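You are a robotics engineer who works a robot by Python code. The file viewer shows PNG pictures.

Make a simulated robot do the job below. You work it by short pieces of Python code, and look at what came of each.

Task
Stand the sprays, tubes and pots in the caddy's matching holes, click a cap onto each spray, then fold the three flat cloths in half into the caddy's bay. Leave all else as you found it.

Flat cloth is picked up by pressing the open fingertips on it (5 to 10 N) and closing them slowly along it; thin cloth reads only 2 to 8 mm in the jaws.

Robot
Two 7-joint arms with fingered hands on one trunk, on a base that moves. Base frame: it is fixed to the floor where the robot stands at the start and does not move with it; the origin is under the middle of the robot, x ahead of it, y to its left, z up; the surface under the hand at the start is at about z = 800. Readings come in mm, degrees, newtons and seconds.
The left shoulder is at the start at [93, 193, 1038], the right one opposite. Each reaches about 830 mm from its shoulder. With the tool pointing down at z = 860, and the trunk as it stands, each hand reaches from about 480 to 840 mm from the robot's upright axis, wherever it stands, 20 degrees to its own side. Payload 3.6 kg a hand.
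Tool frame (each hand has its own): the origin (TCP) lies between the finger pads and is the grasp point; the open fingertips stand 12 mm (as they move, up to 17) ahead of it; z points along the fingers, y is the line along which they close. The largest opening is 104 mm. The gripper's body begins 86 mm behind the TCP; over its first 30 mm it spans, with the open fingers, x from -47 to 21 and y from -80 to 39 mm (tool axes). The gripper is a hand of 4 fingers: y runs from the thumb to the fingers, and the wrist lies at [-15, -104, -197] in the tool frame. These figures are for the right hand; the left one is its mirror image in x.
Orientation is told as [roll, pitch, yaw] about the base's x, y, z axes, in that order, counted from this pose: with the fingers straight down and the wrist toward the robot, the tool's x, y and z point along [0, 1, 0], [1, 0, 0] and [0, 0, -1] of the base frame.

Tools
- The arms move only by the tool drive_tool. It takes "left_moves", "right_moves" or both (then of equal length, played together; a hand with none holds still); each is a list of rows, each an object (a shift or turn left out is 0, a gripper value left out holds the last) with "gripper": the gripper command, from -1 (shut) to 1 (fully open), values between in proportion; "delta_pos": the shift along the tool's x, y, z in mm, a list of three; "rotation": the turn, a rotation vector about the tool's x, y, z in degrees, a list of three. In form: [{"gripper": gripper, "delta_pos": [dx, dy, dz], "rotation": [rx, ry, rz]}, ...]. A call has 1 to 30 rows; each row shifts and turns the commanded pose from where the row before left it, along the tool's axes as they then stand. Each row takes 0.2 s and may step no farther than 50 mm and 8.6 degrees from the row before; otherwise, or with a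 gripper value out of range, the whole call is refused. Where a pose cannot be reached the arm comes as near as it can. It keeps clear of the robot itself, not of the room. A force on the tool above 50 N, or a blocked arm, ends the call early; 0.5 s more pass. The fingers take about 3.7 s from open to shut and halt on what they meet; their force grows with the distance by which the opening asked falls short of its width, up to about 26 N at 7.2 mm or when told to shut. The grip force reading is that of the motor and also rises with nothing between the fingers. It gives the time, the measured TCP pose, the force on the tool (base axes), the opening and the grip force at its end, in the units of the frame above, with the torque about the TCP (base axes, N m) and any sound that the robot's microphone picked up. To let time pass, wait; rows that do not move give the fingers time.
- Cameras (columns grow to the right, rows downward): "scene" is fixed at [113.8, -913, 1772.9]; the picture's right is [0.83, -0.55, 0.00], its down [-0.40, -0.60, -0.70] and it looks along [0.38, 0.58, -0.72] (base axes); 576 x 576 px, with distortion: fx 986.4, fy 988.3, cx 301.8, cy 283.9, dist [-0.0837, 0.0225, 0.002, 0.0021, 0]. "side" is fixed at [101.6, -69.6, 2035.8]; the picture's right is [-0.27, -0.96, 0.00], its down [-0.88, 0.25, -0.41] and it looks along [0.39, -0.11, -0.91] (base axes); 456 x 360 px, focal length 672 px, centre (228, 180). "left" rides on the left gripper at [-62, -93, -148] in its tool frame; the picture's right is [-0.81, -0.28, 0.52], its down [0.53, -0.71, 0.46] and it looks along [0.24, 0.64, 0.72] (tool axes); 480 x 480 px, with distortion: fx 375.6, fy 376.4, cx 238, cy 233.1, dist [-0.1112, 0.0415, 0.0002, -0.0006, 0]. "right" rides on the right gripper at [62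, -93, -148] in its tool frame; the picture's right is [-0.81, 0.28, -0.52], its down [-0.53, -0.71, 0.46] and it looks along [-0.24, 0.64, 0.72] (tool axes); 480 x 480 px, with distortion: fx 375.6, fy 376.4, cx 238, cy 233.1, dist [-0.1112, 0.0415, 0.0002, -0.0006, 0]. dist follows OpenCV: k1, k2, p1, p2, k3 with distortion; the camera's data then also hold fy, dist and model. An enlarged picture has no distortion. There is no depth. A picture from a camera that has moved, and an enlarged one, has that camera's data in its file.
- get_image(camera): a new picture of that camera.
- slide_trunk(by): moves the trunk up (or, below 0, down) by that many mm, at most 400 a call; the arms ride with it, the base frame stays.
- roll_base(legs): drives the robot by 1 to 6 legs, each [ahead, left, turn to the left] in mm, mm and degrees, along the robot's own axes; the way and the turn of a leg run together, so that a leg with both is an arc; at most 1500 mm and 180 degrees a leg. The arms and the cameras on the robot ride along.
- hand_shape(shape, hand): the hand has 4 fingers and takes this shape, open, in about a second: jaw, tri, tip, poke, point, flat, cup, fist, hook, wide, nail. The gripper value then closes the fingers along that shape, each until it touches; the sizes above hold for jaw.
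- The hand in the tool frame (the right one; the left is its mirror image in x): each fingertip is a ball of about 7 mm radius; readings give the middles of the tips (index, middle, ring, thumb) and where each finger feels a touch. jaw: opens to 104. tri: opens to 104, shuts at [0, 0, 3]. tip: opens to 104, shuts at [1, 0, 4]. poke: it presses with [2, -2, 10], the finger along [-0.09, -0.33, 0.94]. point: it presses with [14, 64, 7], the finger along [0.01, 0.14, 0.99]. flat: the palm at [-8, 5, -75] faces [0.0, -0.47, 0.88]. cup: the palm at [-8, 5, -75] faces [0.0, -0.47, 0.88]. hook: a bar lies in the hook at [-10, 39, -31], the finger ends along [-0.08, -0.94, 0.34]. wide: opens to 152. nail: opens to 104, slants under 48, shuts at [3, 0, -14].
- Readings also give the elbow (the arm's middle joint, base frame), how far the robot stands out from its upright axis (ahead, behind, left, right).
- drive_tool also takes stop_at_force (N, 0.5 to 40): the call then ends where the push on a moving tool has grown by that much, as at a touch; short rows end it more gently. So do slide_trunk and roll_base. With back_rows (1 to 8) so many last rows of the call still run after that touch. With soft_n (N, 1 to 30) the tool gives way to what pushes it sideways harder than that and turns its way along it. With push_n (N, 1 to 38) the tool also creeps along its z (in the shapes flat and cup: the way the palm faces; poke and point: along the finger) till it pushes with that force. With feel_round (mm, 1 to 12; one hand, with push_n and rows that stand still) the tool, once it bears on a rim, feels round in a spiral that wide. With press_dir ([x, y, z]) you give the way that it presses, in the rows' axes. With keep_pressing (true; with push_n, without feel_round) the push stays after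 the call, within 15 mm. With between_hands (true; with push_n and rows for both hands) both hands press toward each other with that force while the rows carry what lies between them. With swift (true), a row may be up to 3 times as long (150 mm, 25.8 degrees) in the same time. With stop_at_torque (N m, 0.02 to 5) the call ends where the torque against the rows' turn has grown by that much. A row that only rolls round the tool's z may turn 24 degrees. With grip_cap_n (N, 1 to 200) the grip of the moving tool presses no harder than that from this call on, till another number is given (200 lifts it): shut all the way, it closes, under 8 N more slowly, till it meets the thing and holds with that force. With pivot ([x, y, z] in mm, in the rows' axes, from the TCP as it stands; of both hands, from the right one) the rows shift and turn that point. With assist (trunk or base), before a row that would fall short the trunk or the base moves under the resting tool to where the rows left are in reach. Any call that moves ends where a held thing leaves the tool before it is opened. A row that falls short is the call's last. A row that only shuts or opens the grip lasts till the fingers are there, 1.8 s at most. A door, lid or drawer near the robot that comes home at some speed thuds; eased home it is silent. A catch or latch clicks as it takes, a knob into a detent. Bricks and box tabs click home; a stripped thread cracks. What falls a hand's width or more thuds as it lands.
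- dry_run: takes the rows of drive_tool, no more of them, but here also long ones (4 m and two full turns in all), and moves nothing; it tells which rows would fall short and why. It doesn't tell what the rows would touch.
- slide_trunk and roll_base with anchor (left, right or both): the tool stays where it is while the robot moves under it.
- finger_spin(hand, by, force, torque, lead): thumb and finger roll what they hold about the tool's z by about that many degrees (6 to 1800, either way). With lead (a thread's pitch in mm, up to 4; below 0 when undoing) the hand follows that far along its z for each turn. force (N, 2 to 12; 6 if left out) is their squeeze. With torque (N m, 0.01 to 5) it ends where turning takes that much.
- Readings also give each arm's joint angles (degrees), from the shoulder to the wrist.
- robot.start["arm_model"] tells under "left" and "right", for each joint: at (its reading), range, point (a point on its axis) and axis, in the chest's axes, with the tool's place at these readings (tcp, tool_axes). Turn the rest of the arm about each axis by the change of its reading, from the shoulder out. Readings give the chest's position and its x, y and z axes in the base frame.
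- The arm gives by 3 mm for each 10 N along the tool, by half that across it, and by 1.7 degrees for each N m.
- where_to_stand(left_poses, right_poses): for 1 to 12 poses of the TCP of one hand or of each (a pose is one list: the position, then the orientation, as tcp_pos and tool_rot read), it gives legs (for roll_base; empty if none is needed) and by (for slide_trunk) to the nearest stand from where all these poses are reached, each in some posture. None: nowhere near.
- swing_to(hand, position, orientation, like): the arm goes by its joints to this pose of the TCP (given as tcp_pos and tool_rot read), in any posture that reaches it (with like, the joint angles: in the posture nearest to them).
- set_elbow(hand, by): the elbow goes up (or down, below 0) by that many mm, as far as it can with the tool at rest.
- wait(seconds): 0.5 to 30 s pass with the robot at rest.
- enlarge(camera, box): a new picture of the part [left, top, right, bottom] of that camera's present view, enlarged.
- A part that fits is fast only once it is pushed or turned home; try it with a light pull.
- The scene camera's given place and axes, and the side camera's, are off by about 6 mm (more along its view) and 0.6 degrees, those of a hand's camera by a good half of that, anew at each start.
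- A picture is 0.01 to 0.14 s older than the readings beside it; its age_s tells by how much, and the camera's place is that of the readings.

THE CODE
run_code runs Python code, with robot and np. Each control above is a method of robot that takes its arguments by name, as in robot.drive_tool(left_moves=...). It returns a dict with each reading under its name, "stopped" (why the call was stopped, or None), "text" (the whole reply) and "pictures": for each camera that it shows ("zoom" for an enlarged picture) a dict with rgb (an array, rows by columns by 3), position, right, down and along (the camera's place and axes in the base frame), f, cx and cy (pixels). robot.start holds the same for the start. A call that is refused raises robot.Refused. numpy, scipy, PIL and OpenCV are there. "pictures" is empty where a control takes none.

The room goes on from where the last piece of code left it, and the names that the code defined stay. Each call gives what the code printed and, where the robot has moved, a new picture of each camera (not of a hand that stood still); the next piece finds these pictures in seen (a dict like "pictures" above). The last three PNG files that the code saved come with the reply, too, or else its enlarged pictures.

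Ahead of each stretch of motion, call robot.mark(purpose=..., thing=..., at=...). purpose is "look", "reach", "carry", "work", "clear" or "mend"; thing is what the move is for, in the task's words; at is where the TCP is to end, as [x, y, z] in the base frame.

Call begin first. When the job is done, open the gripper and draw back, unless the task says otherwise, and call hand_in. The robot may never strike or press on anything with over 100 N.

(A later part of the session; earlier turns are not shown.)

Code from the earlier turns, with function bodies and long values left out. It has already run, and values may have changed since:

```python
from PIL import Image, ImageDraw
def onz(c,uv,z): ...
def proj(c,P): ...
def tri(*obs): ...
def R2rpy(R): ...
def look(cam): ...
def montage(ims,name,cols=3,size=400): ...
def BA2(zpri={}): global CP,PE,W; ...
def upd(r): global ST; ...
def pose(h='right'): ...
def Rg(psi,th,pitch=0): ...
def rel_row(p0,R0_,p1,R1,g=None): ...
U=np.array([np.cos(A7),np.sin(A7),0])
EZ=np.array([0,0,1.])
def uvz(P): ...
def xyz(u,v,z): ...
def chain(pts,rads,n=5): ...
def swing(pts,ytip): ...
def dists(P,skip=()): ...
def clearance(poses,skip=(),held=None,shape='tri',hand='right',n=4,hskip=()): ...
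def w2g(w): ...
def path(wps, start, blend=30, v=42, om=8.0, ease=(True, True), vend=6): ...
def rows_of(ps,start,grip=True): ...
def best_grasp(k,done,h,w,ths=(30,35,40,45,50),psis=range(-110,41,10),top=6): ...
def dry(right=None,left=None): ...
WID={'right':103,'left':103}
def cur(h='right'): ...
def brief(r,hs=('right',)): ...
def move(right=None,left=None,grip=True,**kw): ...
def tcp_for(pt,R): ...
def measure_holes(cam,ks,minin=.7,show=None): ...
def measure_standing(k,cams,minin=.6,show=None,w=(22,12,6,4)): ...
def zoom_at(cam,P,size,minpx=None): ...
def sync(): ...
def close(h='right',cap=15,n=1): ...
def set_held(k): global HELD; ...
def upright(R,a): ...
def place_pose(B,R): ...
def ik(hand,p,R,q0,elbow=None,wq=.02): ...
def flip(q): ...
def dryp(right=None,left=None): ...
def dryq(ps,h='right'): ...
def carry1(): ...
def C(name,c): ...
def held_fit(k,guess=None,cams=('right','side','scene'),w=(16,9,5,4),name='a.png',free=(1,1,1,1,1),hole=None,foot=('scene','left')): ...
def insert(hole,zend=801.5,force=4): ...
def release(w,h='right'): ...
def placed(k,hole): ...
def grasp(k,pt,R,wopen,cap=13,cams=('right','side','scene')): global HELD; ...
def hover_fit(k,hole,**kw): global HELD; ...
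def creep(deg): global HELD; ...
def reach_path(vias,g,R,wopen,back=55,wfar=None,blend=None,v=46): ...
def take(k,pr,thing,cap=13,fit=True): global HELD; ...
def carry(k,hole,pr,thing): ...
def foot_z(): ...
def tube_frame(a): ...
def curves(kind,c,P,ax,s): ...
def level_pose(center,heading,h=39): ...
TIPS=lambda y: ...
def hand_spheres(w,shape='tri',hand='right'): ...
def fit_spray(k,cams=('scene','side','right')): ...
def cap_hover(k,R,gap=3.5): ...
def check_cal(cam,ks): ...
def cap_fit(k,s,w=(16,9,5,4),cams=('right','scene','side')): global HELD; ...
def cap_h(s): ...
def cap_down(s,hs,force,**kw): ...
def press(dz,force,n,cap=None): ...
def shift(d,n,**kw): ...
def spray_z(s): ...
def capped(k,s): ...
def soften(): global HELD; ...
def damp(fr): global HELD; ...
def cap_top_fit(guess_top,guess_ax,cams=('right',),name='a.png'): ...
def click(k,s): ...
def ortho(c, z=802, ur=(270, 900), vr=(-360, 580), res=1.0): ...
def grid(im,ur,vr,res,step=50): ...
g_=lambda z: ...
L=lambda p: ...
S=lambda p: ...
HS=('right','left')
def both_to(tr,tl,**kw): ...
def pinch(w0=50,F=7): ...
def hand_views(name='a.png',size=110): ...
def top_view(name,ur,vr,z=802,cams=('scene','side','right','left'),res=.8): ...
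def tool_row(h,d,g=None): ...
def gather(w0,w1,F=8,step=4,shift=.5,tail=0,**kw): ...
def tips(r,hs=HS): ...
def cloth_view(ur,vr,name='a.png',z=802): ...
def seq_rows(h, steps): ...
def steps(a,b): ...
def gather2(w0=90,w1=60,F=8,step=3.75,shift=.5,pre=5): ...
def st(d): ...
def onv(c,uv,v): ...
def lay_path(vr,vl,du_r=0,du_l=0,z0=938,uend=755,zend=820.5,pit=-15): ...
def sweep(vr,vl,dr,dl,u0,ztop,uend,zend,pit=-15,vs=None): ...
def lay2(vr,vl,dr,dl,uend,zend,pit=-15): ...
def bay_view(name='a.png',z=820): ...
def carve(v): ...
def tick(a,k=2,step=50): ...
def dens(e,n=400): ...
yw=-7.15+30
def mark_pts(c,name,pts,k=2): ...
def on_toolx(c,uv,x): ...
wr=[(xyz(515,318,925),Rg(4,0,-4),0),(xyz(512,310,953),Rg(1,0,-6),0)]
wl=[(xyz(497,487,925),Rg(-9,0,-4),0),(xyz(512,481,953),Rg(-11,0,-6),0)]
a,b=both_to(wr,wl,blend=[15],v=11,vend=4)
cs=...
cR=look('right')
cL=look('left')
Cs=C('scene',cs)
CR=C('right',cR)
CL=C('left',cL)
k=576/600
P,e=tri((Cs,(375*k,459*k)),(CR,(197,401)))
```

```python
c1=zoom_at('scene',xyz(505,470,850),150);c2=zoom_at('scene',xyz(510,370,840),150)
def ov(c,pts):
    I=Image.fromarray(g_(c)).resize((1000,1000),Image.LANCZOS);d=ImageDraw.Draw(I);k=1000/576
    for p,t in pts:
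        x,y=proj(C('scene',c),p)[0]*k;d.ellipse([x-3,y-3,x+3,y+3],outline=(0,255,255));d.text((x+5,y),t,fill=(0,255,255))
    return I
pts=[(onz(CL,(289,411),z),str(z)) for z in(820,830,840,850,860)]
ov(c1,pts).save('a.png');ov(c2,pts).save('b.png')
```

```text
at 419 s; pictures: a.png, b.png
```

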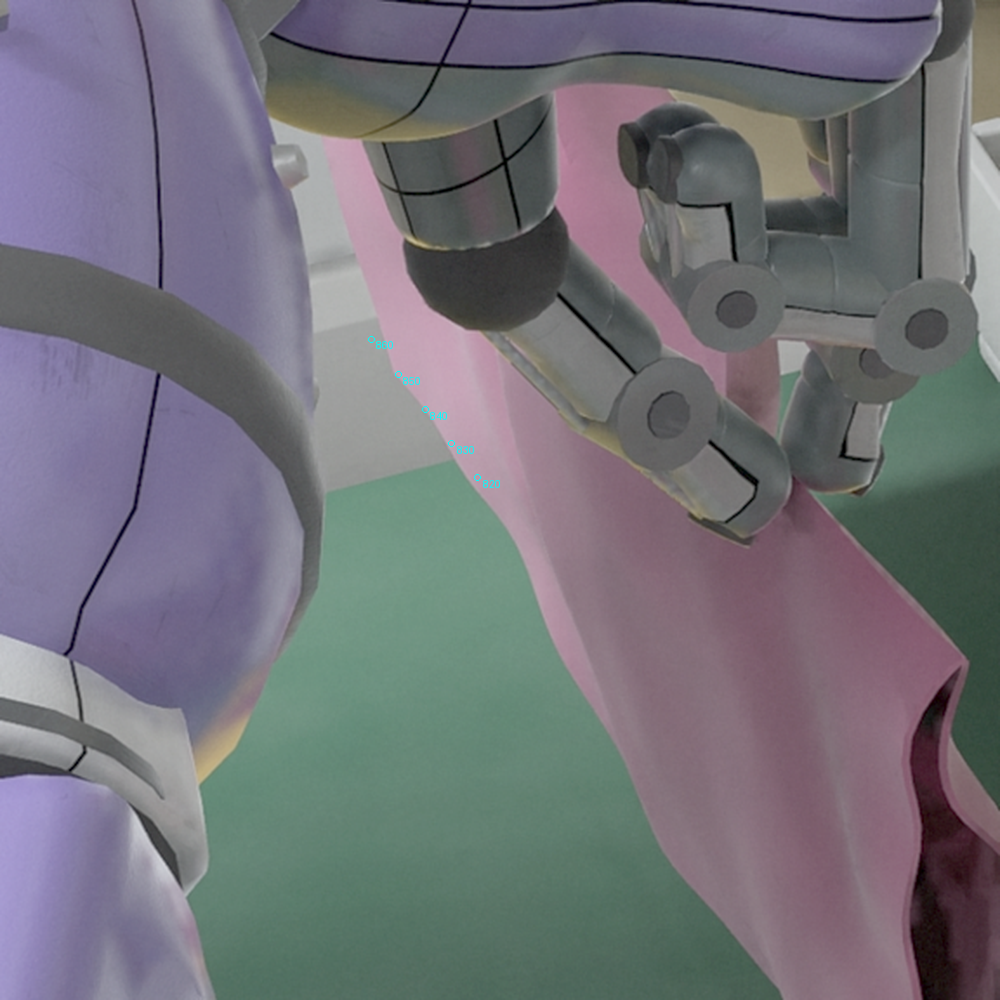

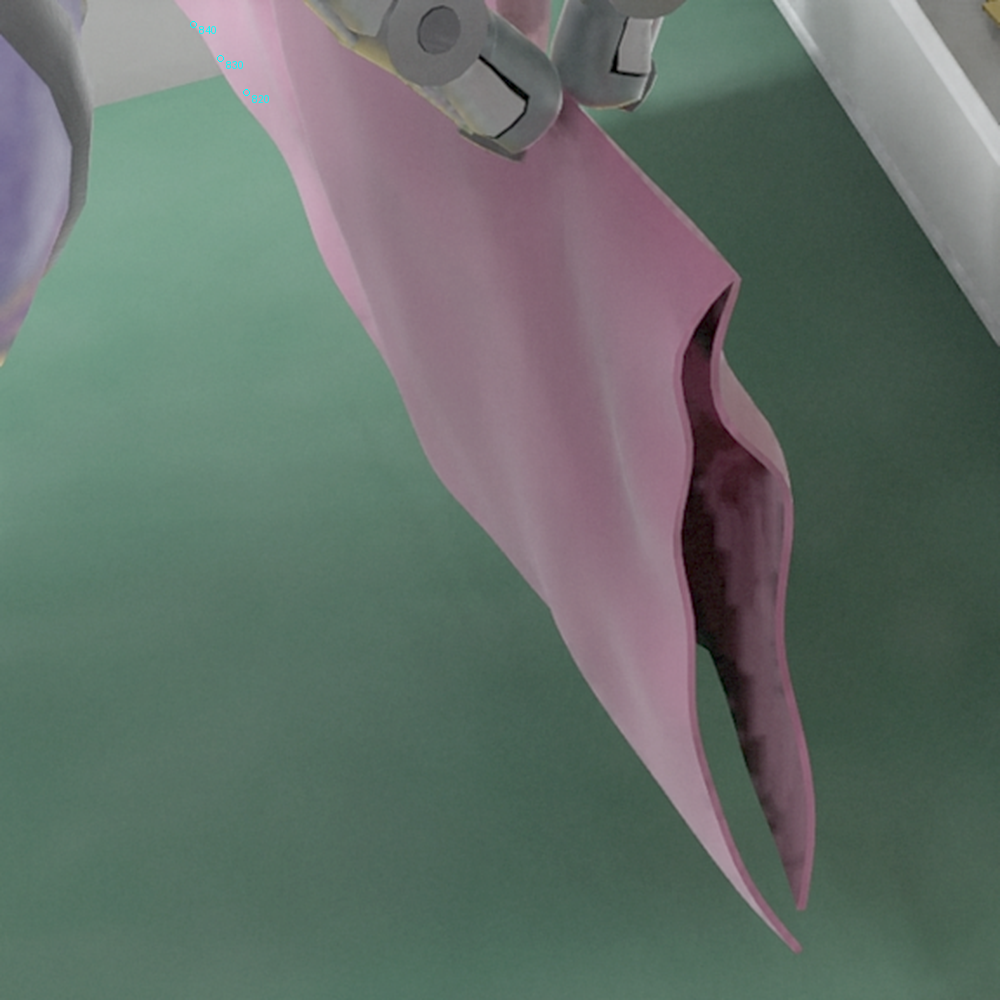

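```python
cd=robot.enlarge(camera='side',box=[0,230,57,275])['pictures']['zoom']
Cd=C('side',cd)
I=tick(g_(cd));d=ImageDraw.Draw(I)
k=576/1000
for name,px,col in(('far',(803*k,908*k),(0,255,255)),('near',(798*k,950*k),(255,255,0)),('fold',(739*k,277*k),(255,0,0))):
    for v_ in(235,245,255,265,275):
        P=onv(C('scene',c2),px,v_);x,y=proj(Cd,xyz(*P))[0]*2;d.ellipse([x-3,y-3,x+3,y+3],outline=col);d.text((x+3,y+3),str(v_),fill=col)
        print(name,P)
I.save('a.png')
```

```text
far [512.  235.  857.6]
far [514.5 245.  849.5]
far [517.  255.  841.4]
far [519.5 265.  833.3]
far [522.  275.  825.1]
near [510.4 235.  850.4]
near [512.9 245.  842.3]
near [515.3 255.  834.1]
near [517.8 265.  825.9]
near [520.3 275.  817.7]
fold [516.1 235.  966.1]
fold [518.7 245.  958.9]
fold [521.2 255.  951.8]
fold [523.8 265.  944.6]
fold [526.3 275.  937.5]
at 419 s; pictures: a.png
```

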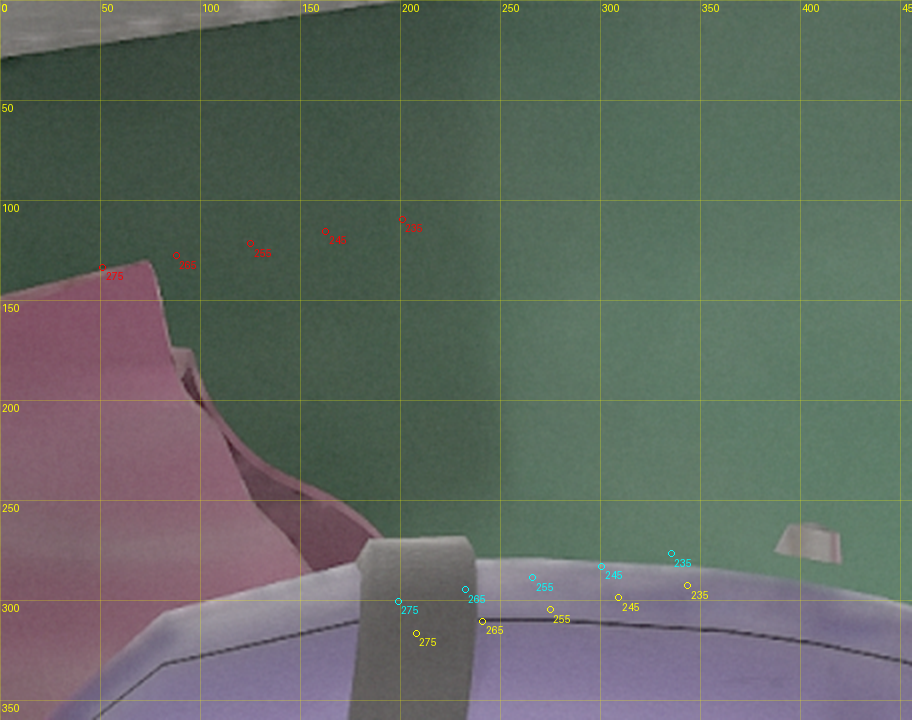

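```python
W=[(565,945,-11),(672,888,-15),(727,857,-15),(751,839,-15)]
wr=[(xyz(u,302,z),Rg(-1,0,p),0) for u,z,p in W];wl=[(xyz(u,473,z),Rg(-11,0,p),0) for u,z,p in W]
a,b=both_to(wr,wl,blend=[45,30,12],v=14,vend=4)
print(len(a))
if dryp(a,b):
    robot.mark(purpose='carry',thing='pink cloth',at=xyz(751,302,839).tolist())
    r=move(a,b,grip=False);tips(r)
    bay_view('a.png',826)
```

```text
21
every row is in reach
t=423.9 stopped=None
 right p=[783.0, 206.8, 839.1] rot=[-0.3, -15.1, -0.8] F=[0.1, 0.3, 0.0] T=[-0.05, 0.04, -0.02] w=10.1 gf=10.6 elbow=[359.0, 97.0, 987.0] q=[113.2, 14.3, -69.3, 49.6, 42.1, -49.5, 35.0]
 left p=[803.5, 375.8, 838.7] rot=[0.0, -14.8, -10.9] F=[-0.4, -0.3, 0.4] T=[0.04, 0.02, 0.03] w=9.8 gf=10.9 elbow=[417.0, 580.0, 986.0] q=[112.9, 14.1, -68.4, 49.6, 40.0, -50.9, 37.3]
  left joints allow a turn about the tool's z of: [30.0, -40.0]
  right joints allow a turn about the tool's z of: [50.0, -30.0]
right [751.2 302.6 839.1] [[762.0, 304.3, 838.4], [734.0, 293.2, 895.2], [732.7, 275.7, 900.7], [746.9, 302.0, 836.6]]
left [750.5 472.9 838.7] [[760.1, 470.5, 837.9], [732.7, 481.9, 894.6], [731.3, 500.1, 901.2], [743.6, 472.2, 836.1]]
at 424 s; pictures: scene, right, left, side, a.png
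```

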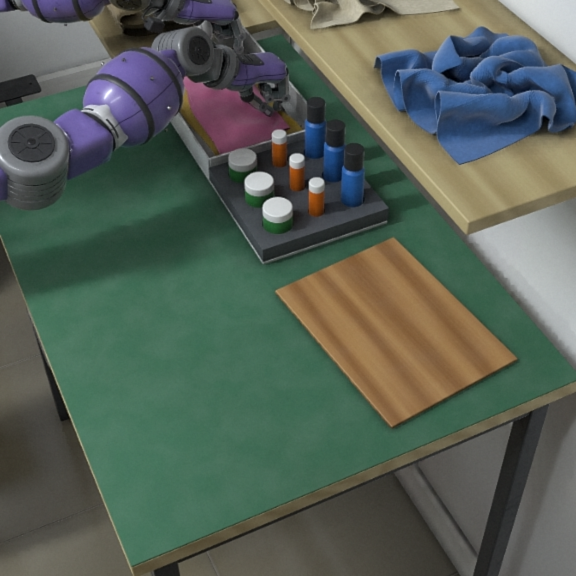

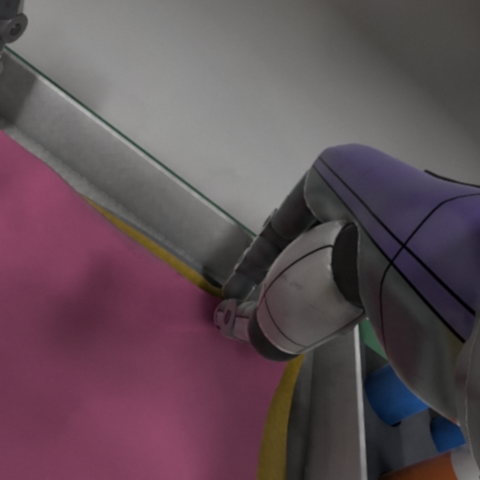

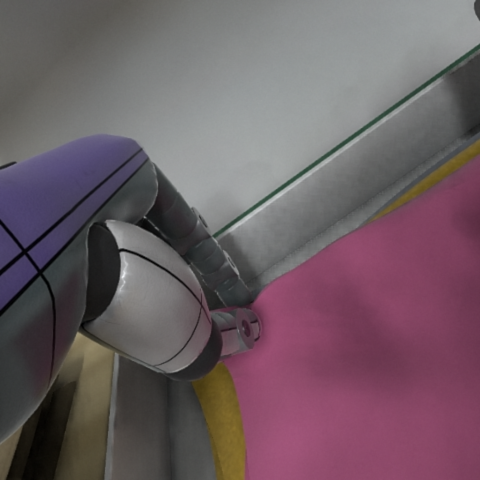

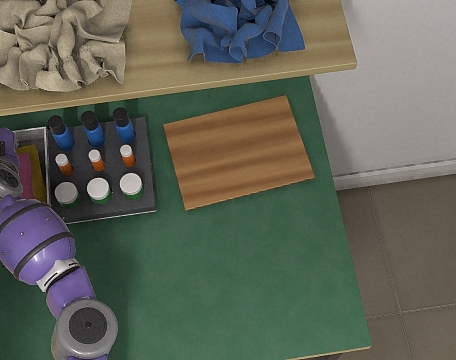

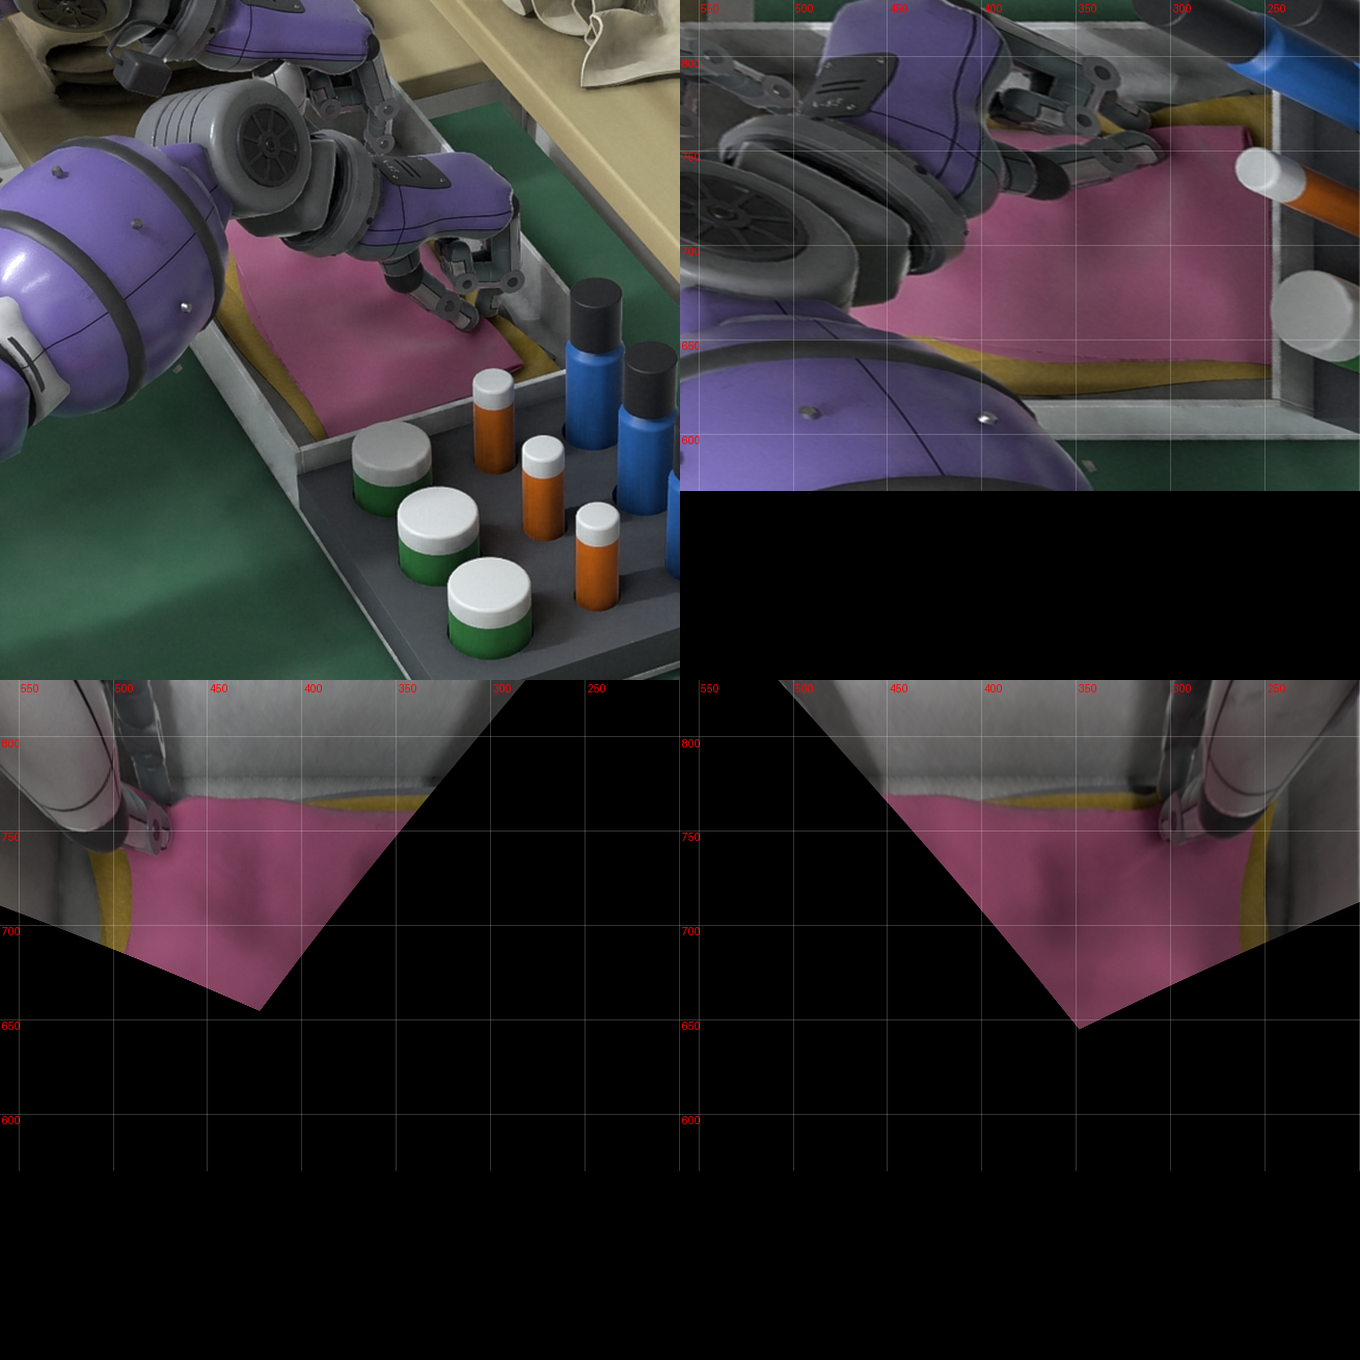

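```python
robot.mark(purpose='clear',thing='pink cloth',at=xyz(735,300,885).tolist())
st=[(EZ*0,0,12),(EZ*0,0,20),(EZ*1,0,24),(EZ*2,0,24),(EZ*4,0,24),(EZ*8-U*1,0,24),(EZ*14-U*4,0,26),(EZ*17-U*10,0,30)]
r=upd(robot.drive_tool(right_moves=seq_rows('right',st),left_moves=seq_rows('left',st)));WID['right']=WID['left']=30;brief(r,HS);tips(r)
hand_views('a.png',130)
```

```text
t=426.4 stopped=None
 right p=[767.4, 208.0, 885.5] rot=[-0.4, -15.2, -0.9] F=[-0.1, 0.1, -0.5] T=[-0.01, -0.05, -0.03] w=29.4 gf=0.0 elbow=[355.0, 76.0, 1007.0] q=[117.2, 18.4, -70.5, 58.6, 44.2, -56.2, 38.1]
 left p=[788.3, 378.3, 884.9] rot=[0.1, -14.9, -10.9] F=[-0.1, 0.1, 0.6] T=[0.0, 0.04, 0.0] w=28.8 gf=0.1 elbow=[419.0, 600.0, 1004.0] q=[116.5, 18.0, -68.9, 58.6, 41.8, -57.9, 39.7]
  left joints allow a turn about the tool's z of: [50.0, -50.0]
  right joints allow a turn about the tool's z of: [60.0, -40.0]
right [735.5 301.9 885.5] [[757.3, 305.2, 887.4], [720.8, 291.7, 930.0], [717.4, 275.0, 936.7], [714.2, 299.4, 876.4]]
left [735.1 473.5 884.9] [[757.1, 470.8, 887.2], [719.1, 483.9, 929.3], [715.6, 499.4, 936.1], [713.7, 475.4, 876.2]]
at 426 s; pictures: scene, right, left, side, a.png
```

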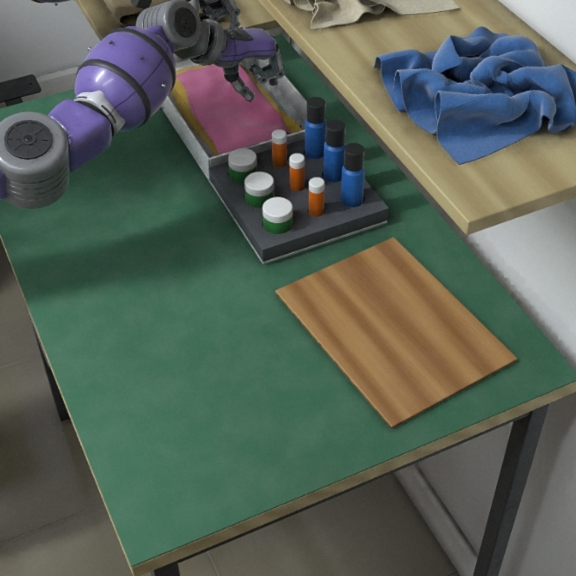

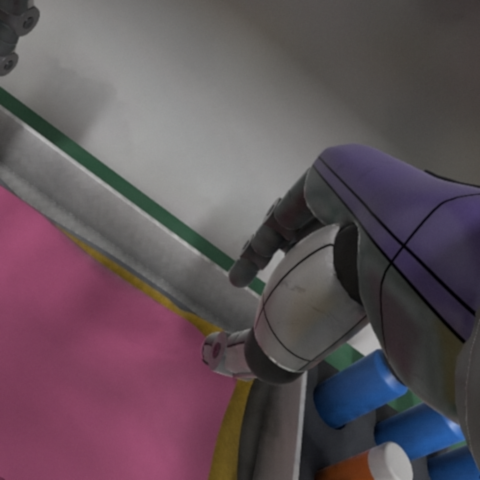

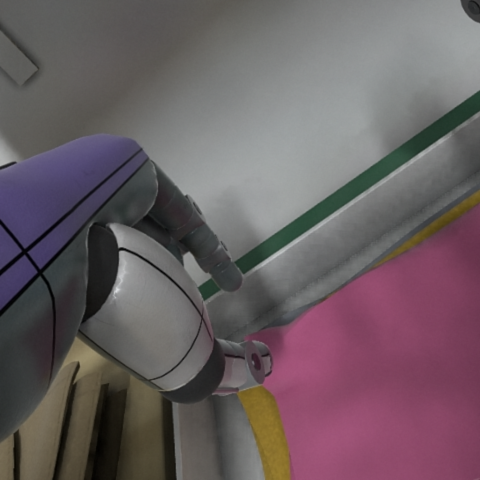

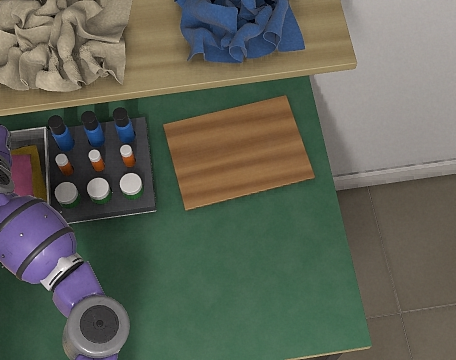

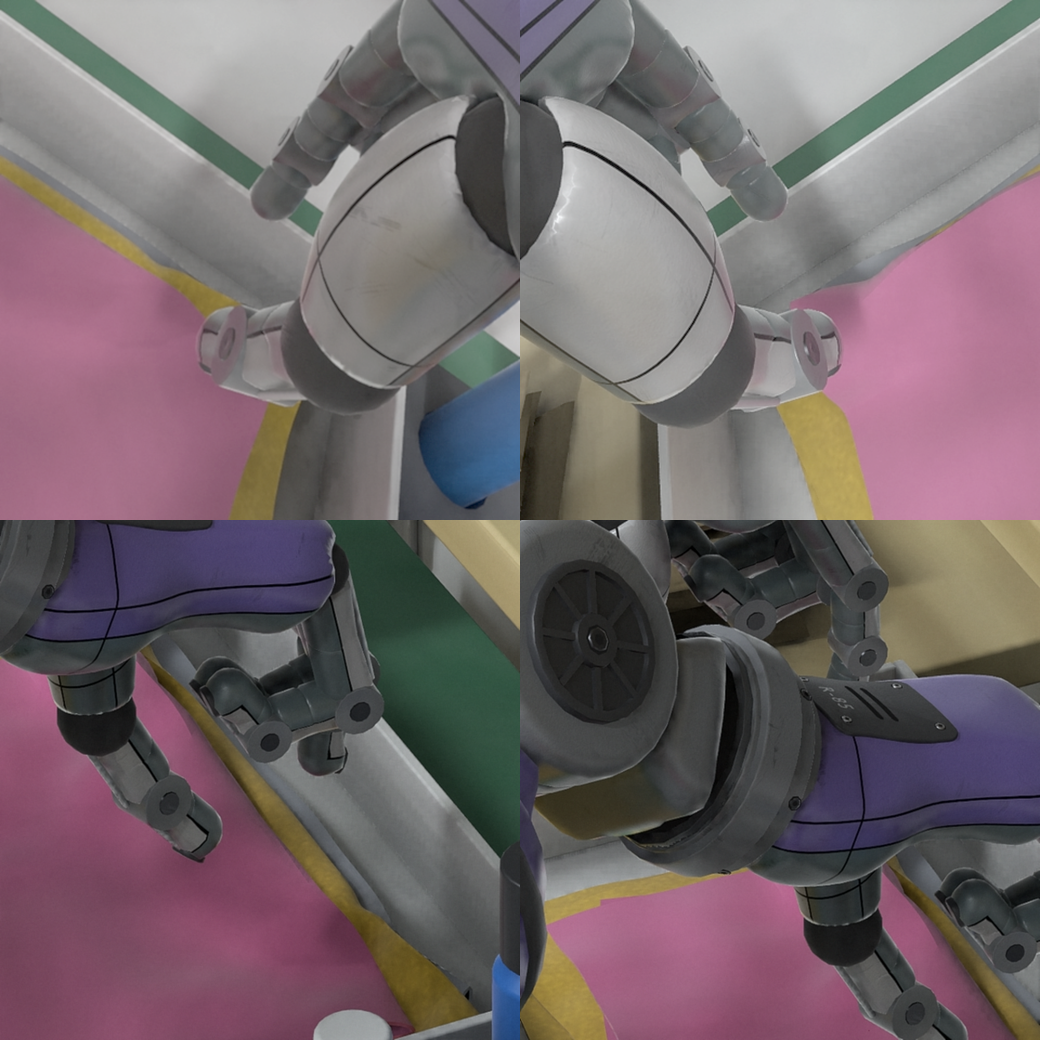

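```python
wr=[(xyz(680,302,925),Rg(-3,0,-13),50),(xyz(520,295,965),Rg(-7,0,-6),103)]
wl=[(xyz(680,474,925),Rg(-10,0,-13),50),(xyz(520,485,965),Rg(-7,0,-6),103)]
a,b=both_to(wr,wl,blend=[45],v=30,vend=5)
print(len(a),clearance(a,shape='jaw',hand='right'))
if dryp(a,b):
    robot.mark(purpose='clear',thing='pink cloth',at=xyz(520,295,965).tolist())
    r=move(a,b,grip=True,grip_cap_n=200)
    bay_view('a.png',826)
    Image.fromarray(g_(zoom_at('scene',xyz(700,380,822),330))).resize((1100,1100),Image.LANCZOS).save('b.png')
```

```text
11 [(61, 'shelf', 'wrist'), (62, 'bayF', 'middle'), (65, 'bayN', 'thumb'), (69, 'CA', 'ring')]
every row is in reach
t=429.0 stopped=None
 right p=[553.2, 227.3, 965.2] rot=[0.2, -6.0, -7.1] F=[-0.1, -0.4, 0.3] T=[0.04, 0.04, 0.03] w=98.6 gf=0.0 elbow=[309.0, -10.0, 1034.0] q=[121.2, 36.2, -63.6, 112.5, 53.8, -98.2, 64.8]
 left p=[576.9, 416.1, 964.1] rot=[0.1, -6.3, -6.9] F=[-0.1, -0.1, 0.6] T=[0.03, 0.04, 0.0] w=92.4 gf=0.1 elbow=[392.0, 702.0, 1030.0] q=[120.1, 37.3, -62.5, 113.0, 53.2, -98.2, 63.6]
  left joints allow a turn about the tool's z of: [180.0, -140.0]
  right joints allow a turn about the tool's z of: [140.0, -160.0]
at 431 s; pictures: scene, right, left, side, a.png, b.png
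```

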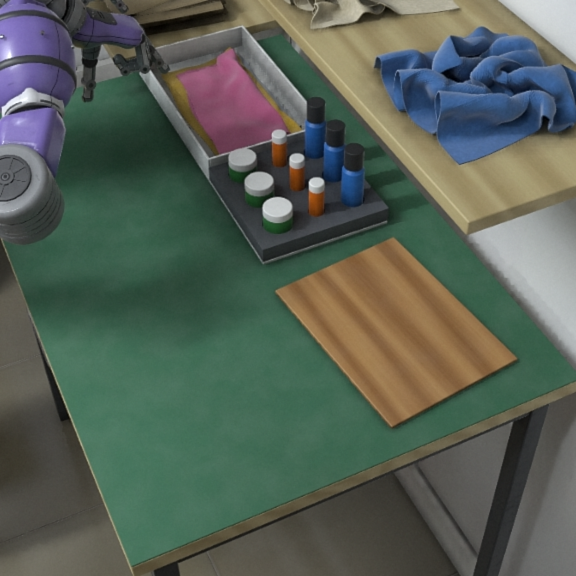

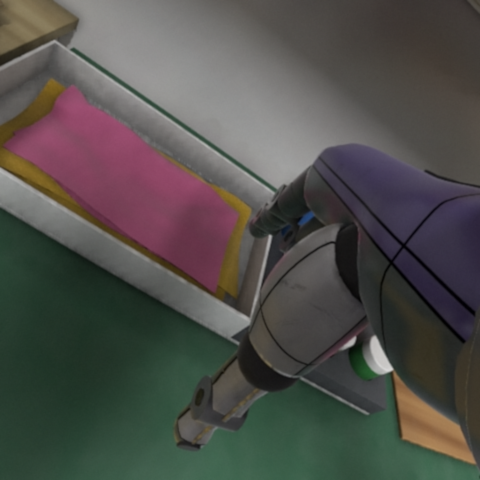

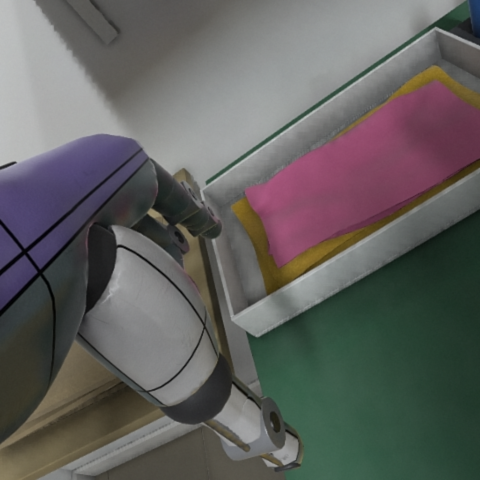

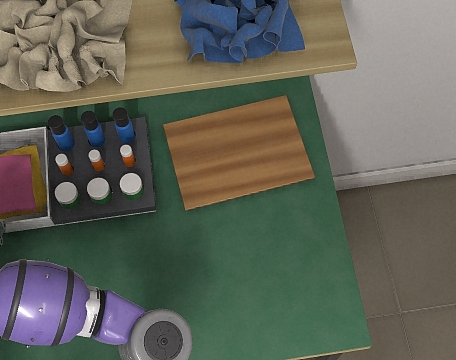

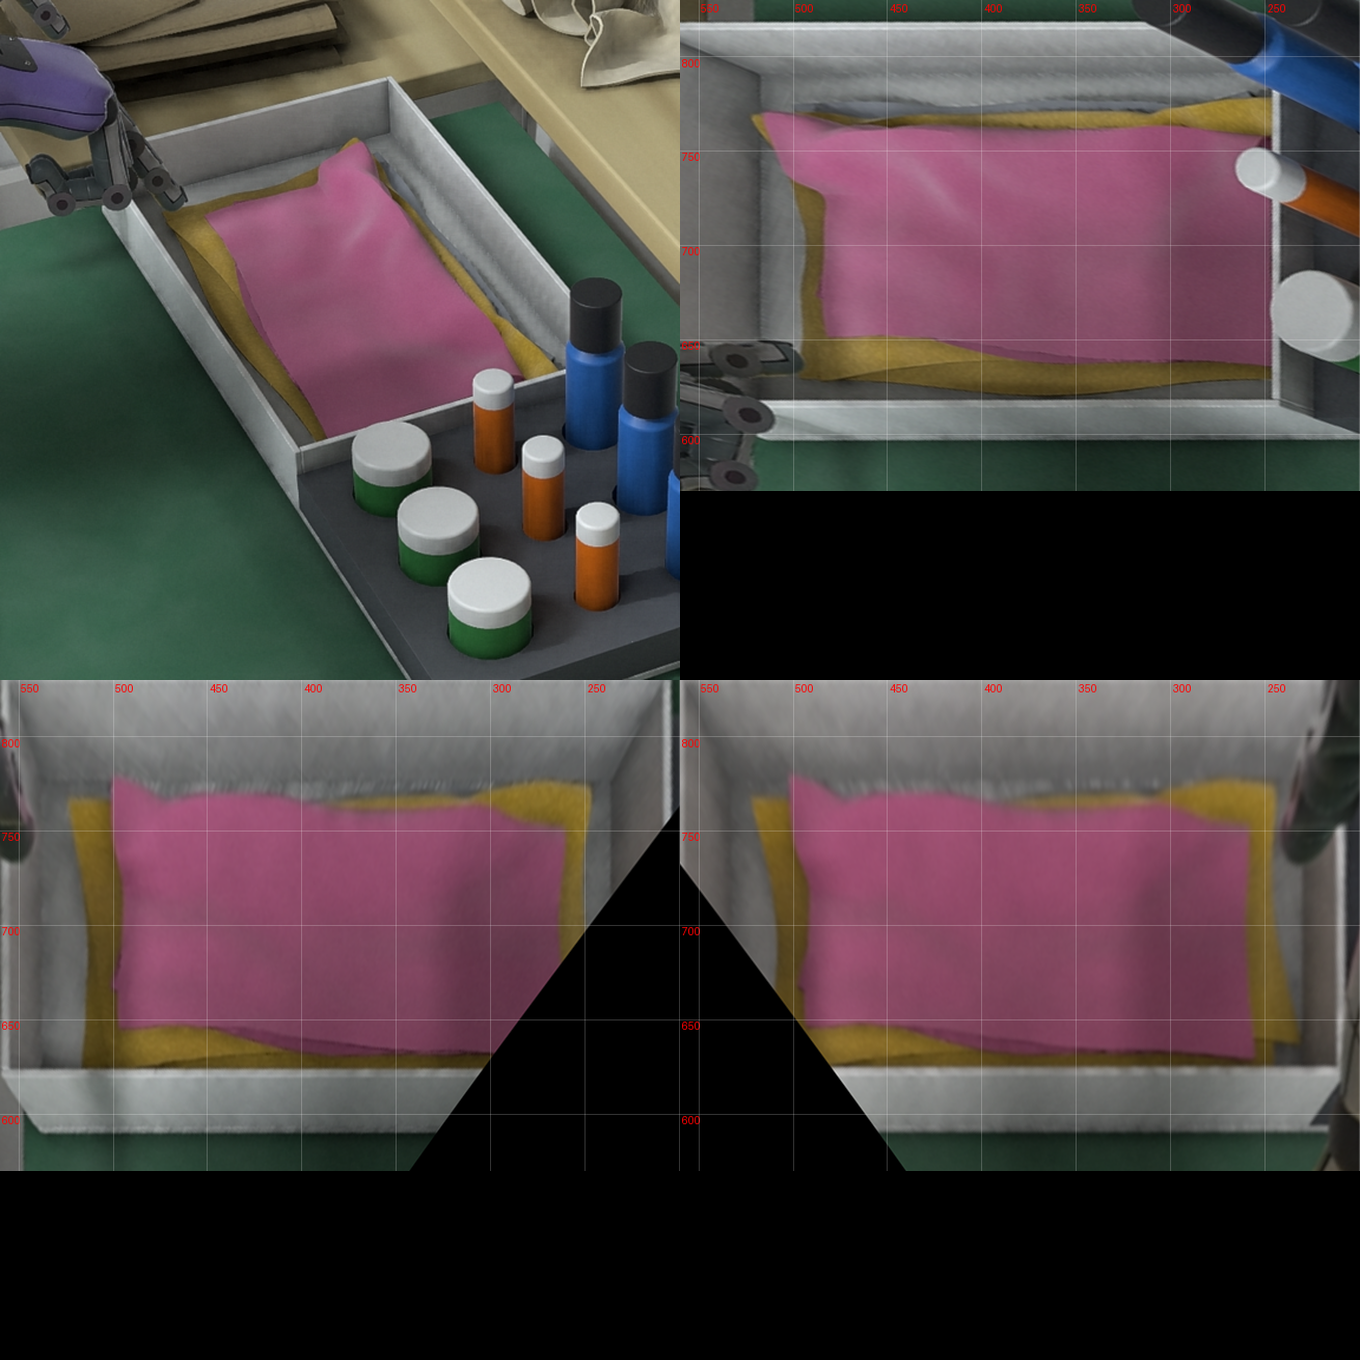

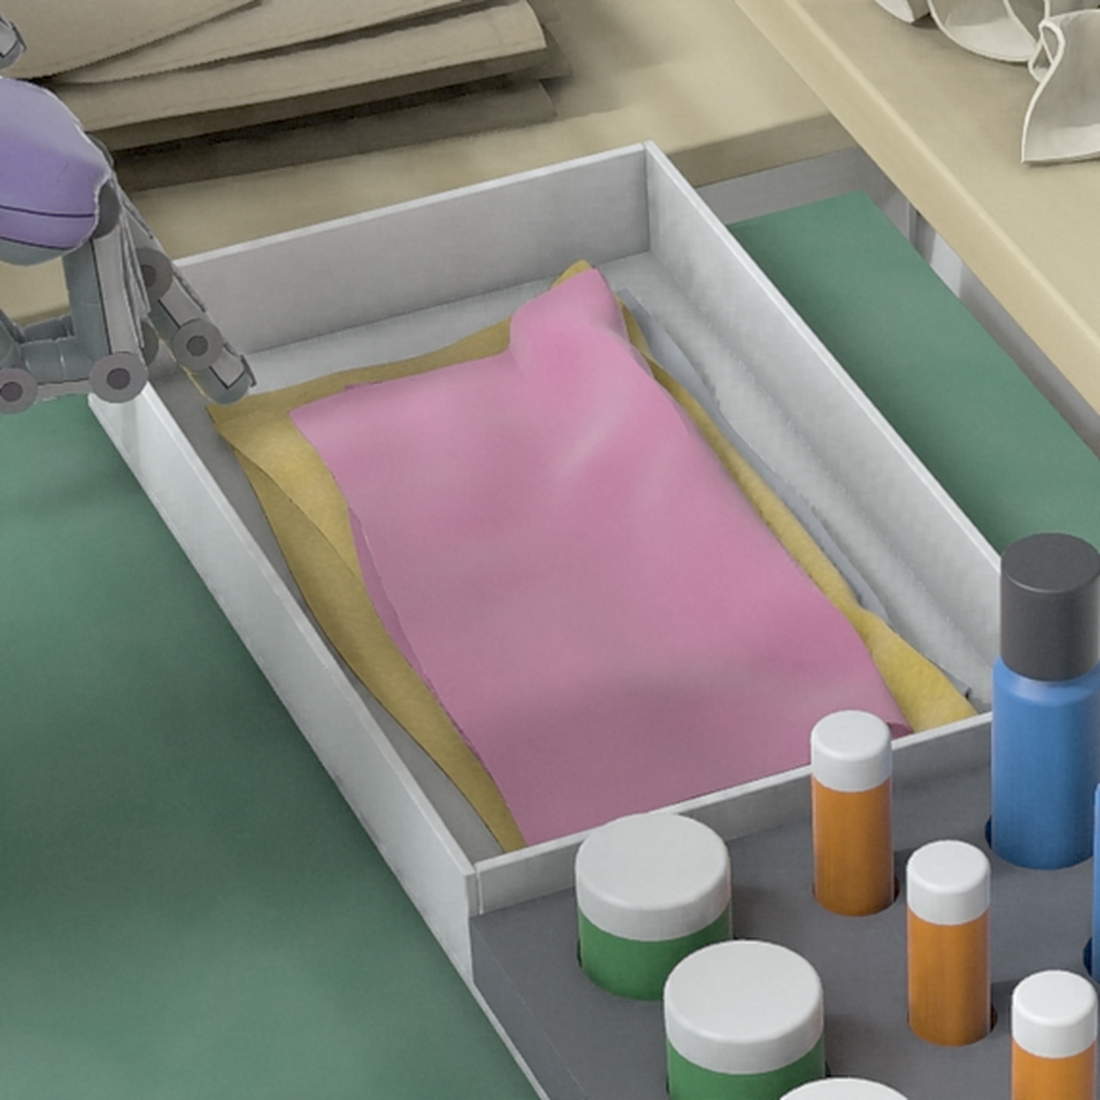

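```python
c1=zoom_at('left',xyz(710,490,822),170);c2=zoom_at('right',xyz(710,490,822),170);c3=zoom_at('scene',xyz(710,490,822),170);c4=zoom_at('side',xyz(700,260,820),200)
c5=zoom_at('right',xyz(690,265,820),170)
tick(g_(c1)).save('a.png');tick(g_(c3)).save('b.png')
montage([g_(c) for c in(c2,c4,c5) if c is not None],'c.png',2,640)
```

```text
at 435 s; pictures: a.png, b.png, c.png
```

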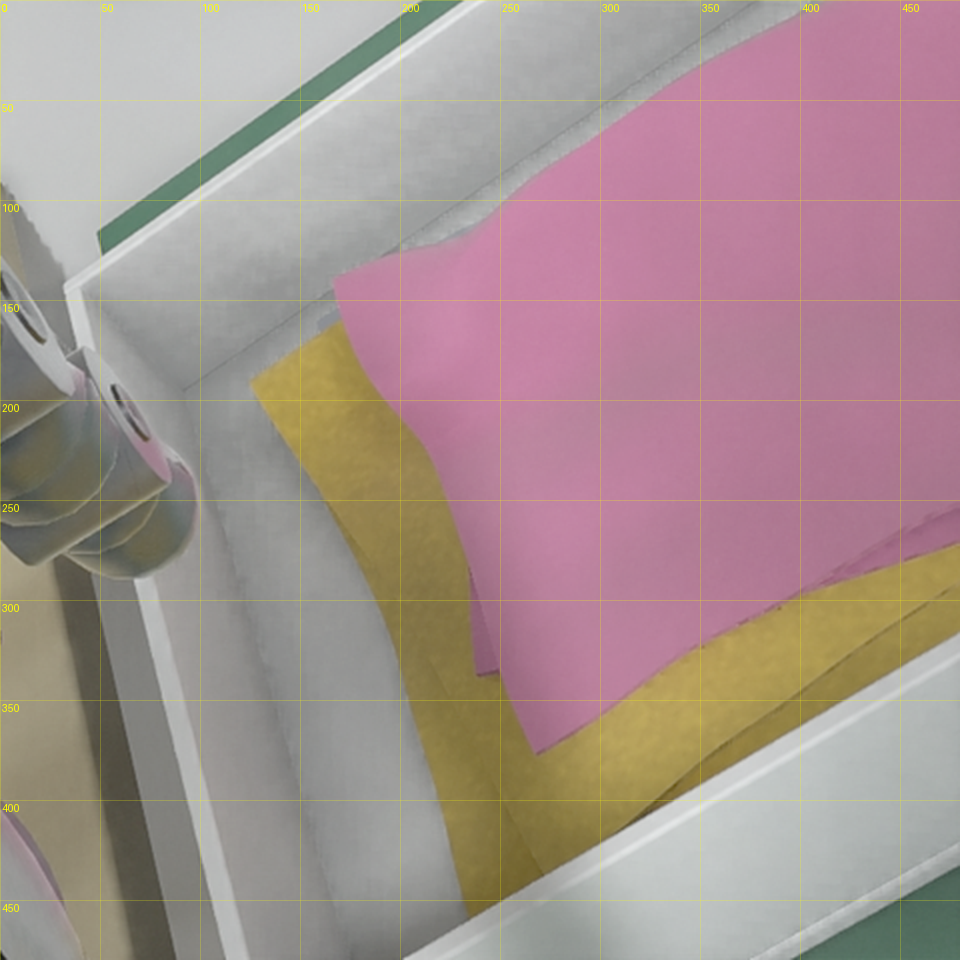

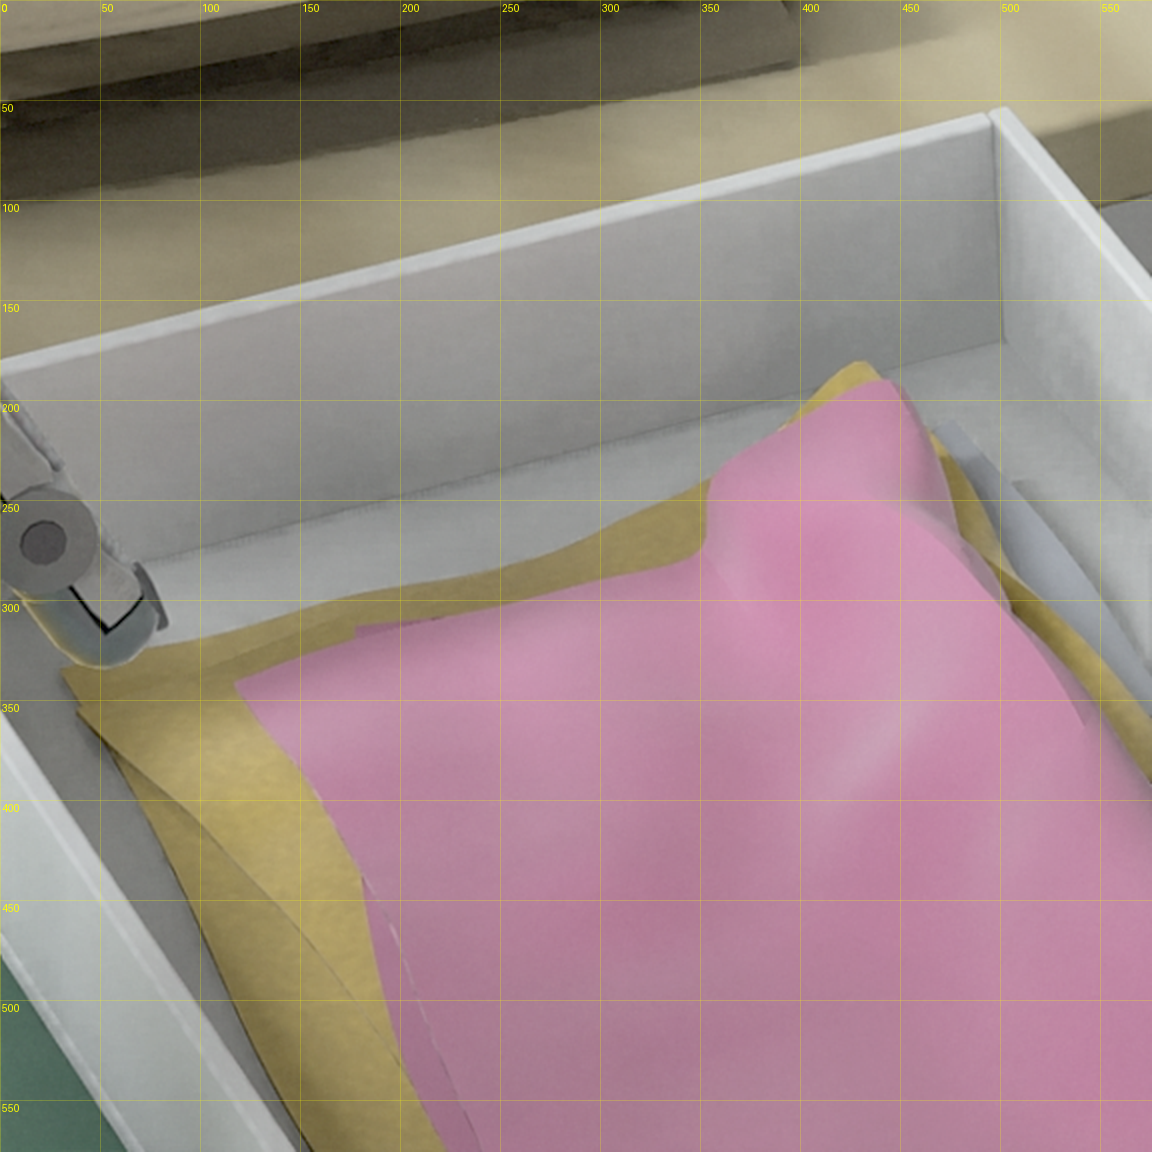

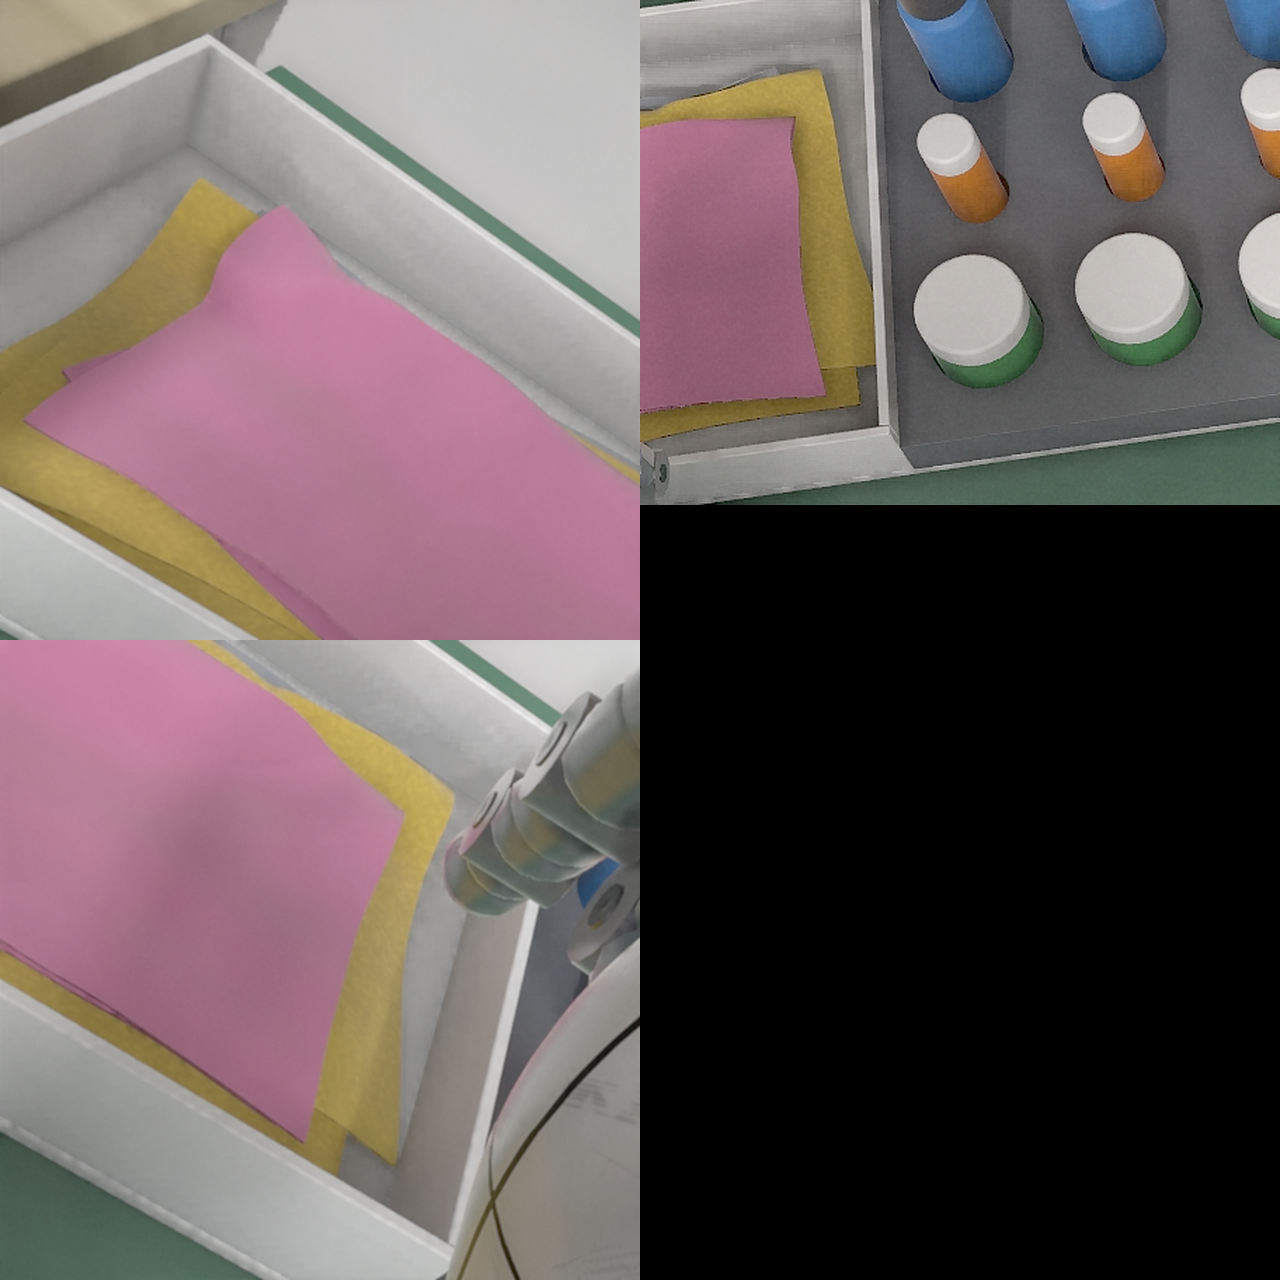

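```python
C1,C3=C('left',c1),C('scene',c3)
for n,a_,b_ in(('top corner',(269,376),(118,342)),('lower corner',(238,337),(178,314)),('fold end',(167,140),(441,190))):
    P,e=tri((C1,a_),(C3,b_));print(n,uvz(P),e.round(1))
s0=robot.start['pictures'];s1=look('scene');d1=look('side')
montage([s0['scene']['rgb'],s1['rgb'],s0['side']['rgb'],d1['rgb']],'a.png',2,640)
z=robot.enlarge(camera='scene',box=[200,80,400,280])['pictures']['zoom'];Image.fromarray(g_(z)).resize((900,900),Image.LANCZOS).save('b.png')
```

```text
top corner [657.3 500.6 812.9] [0.4 0.4]
lower corner [678.5 505.4 813.9] [0.2 0.2]
fold end [762.  496.2 839. ] [0.2 0.2]
at 438 s; pictures: a.png, b.png
```

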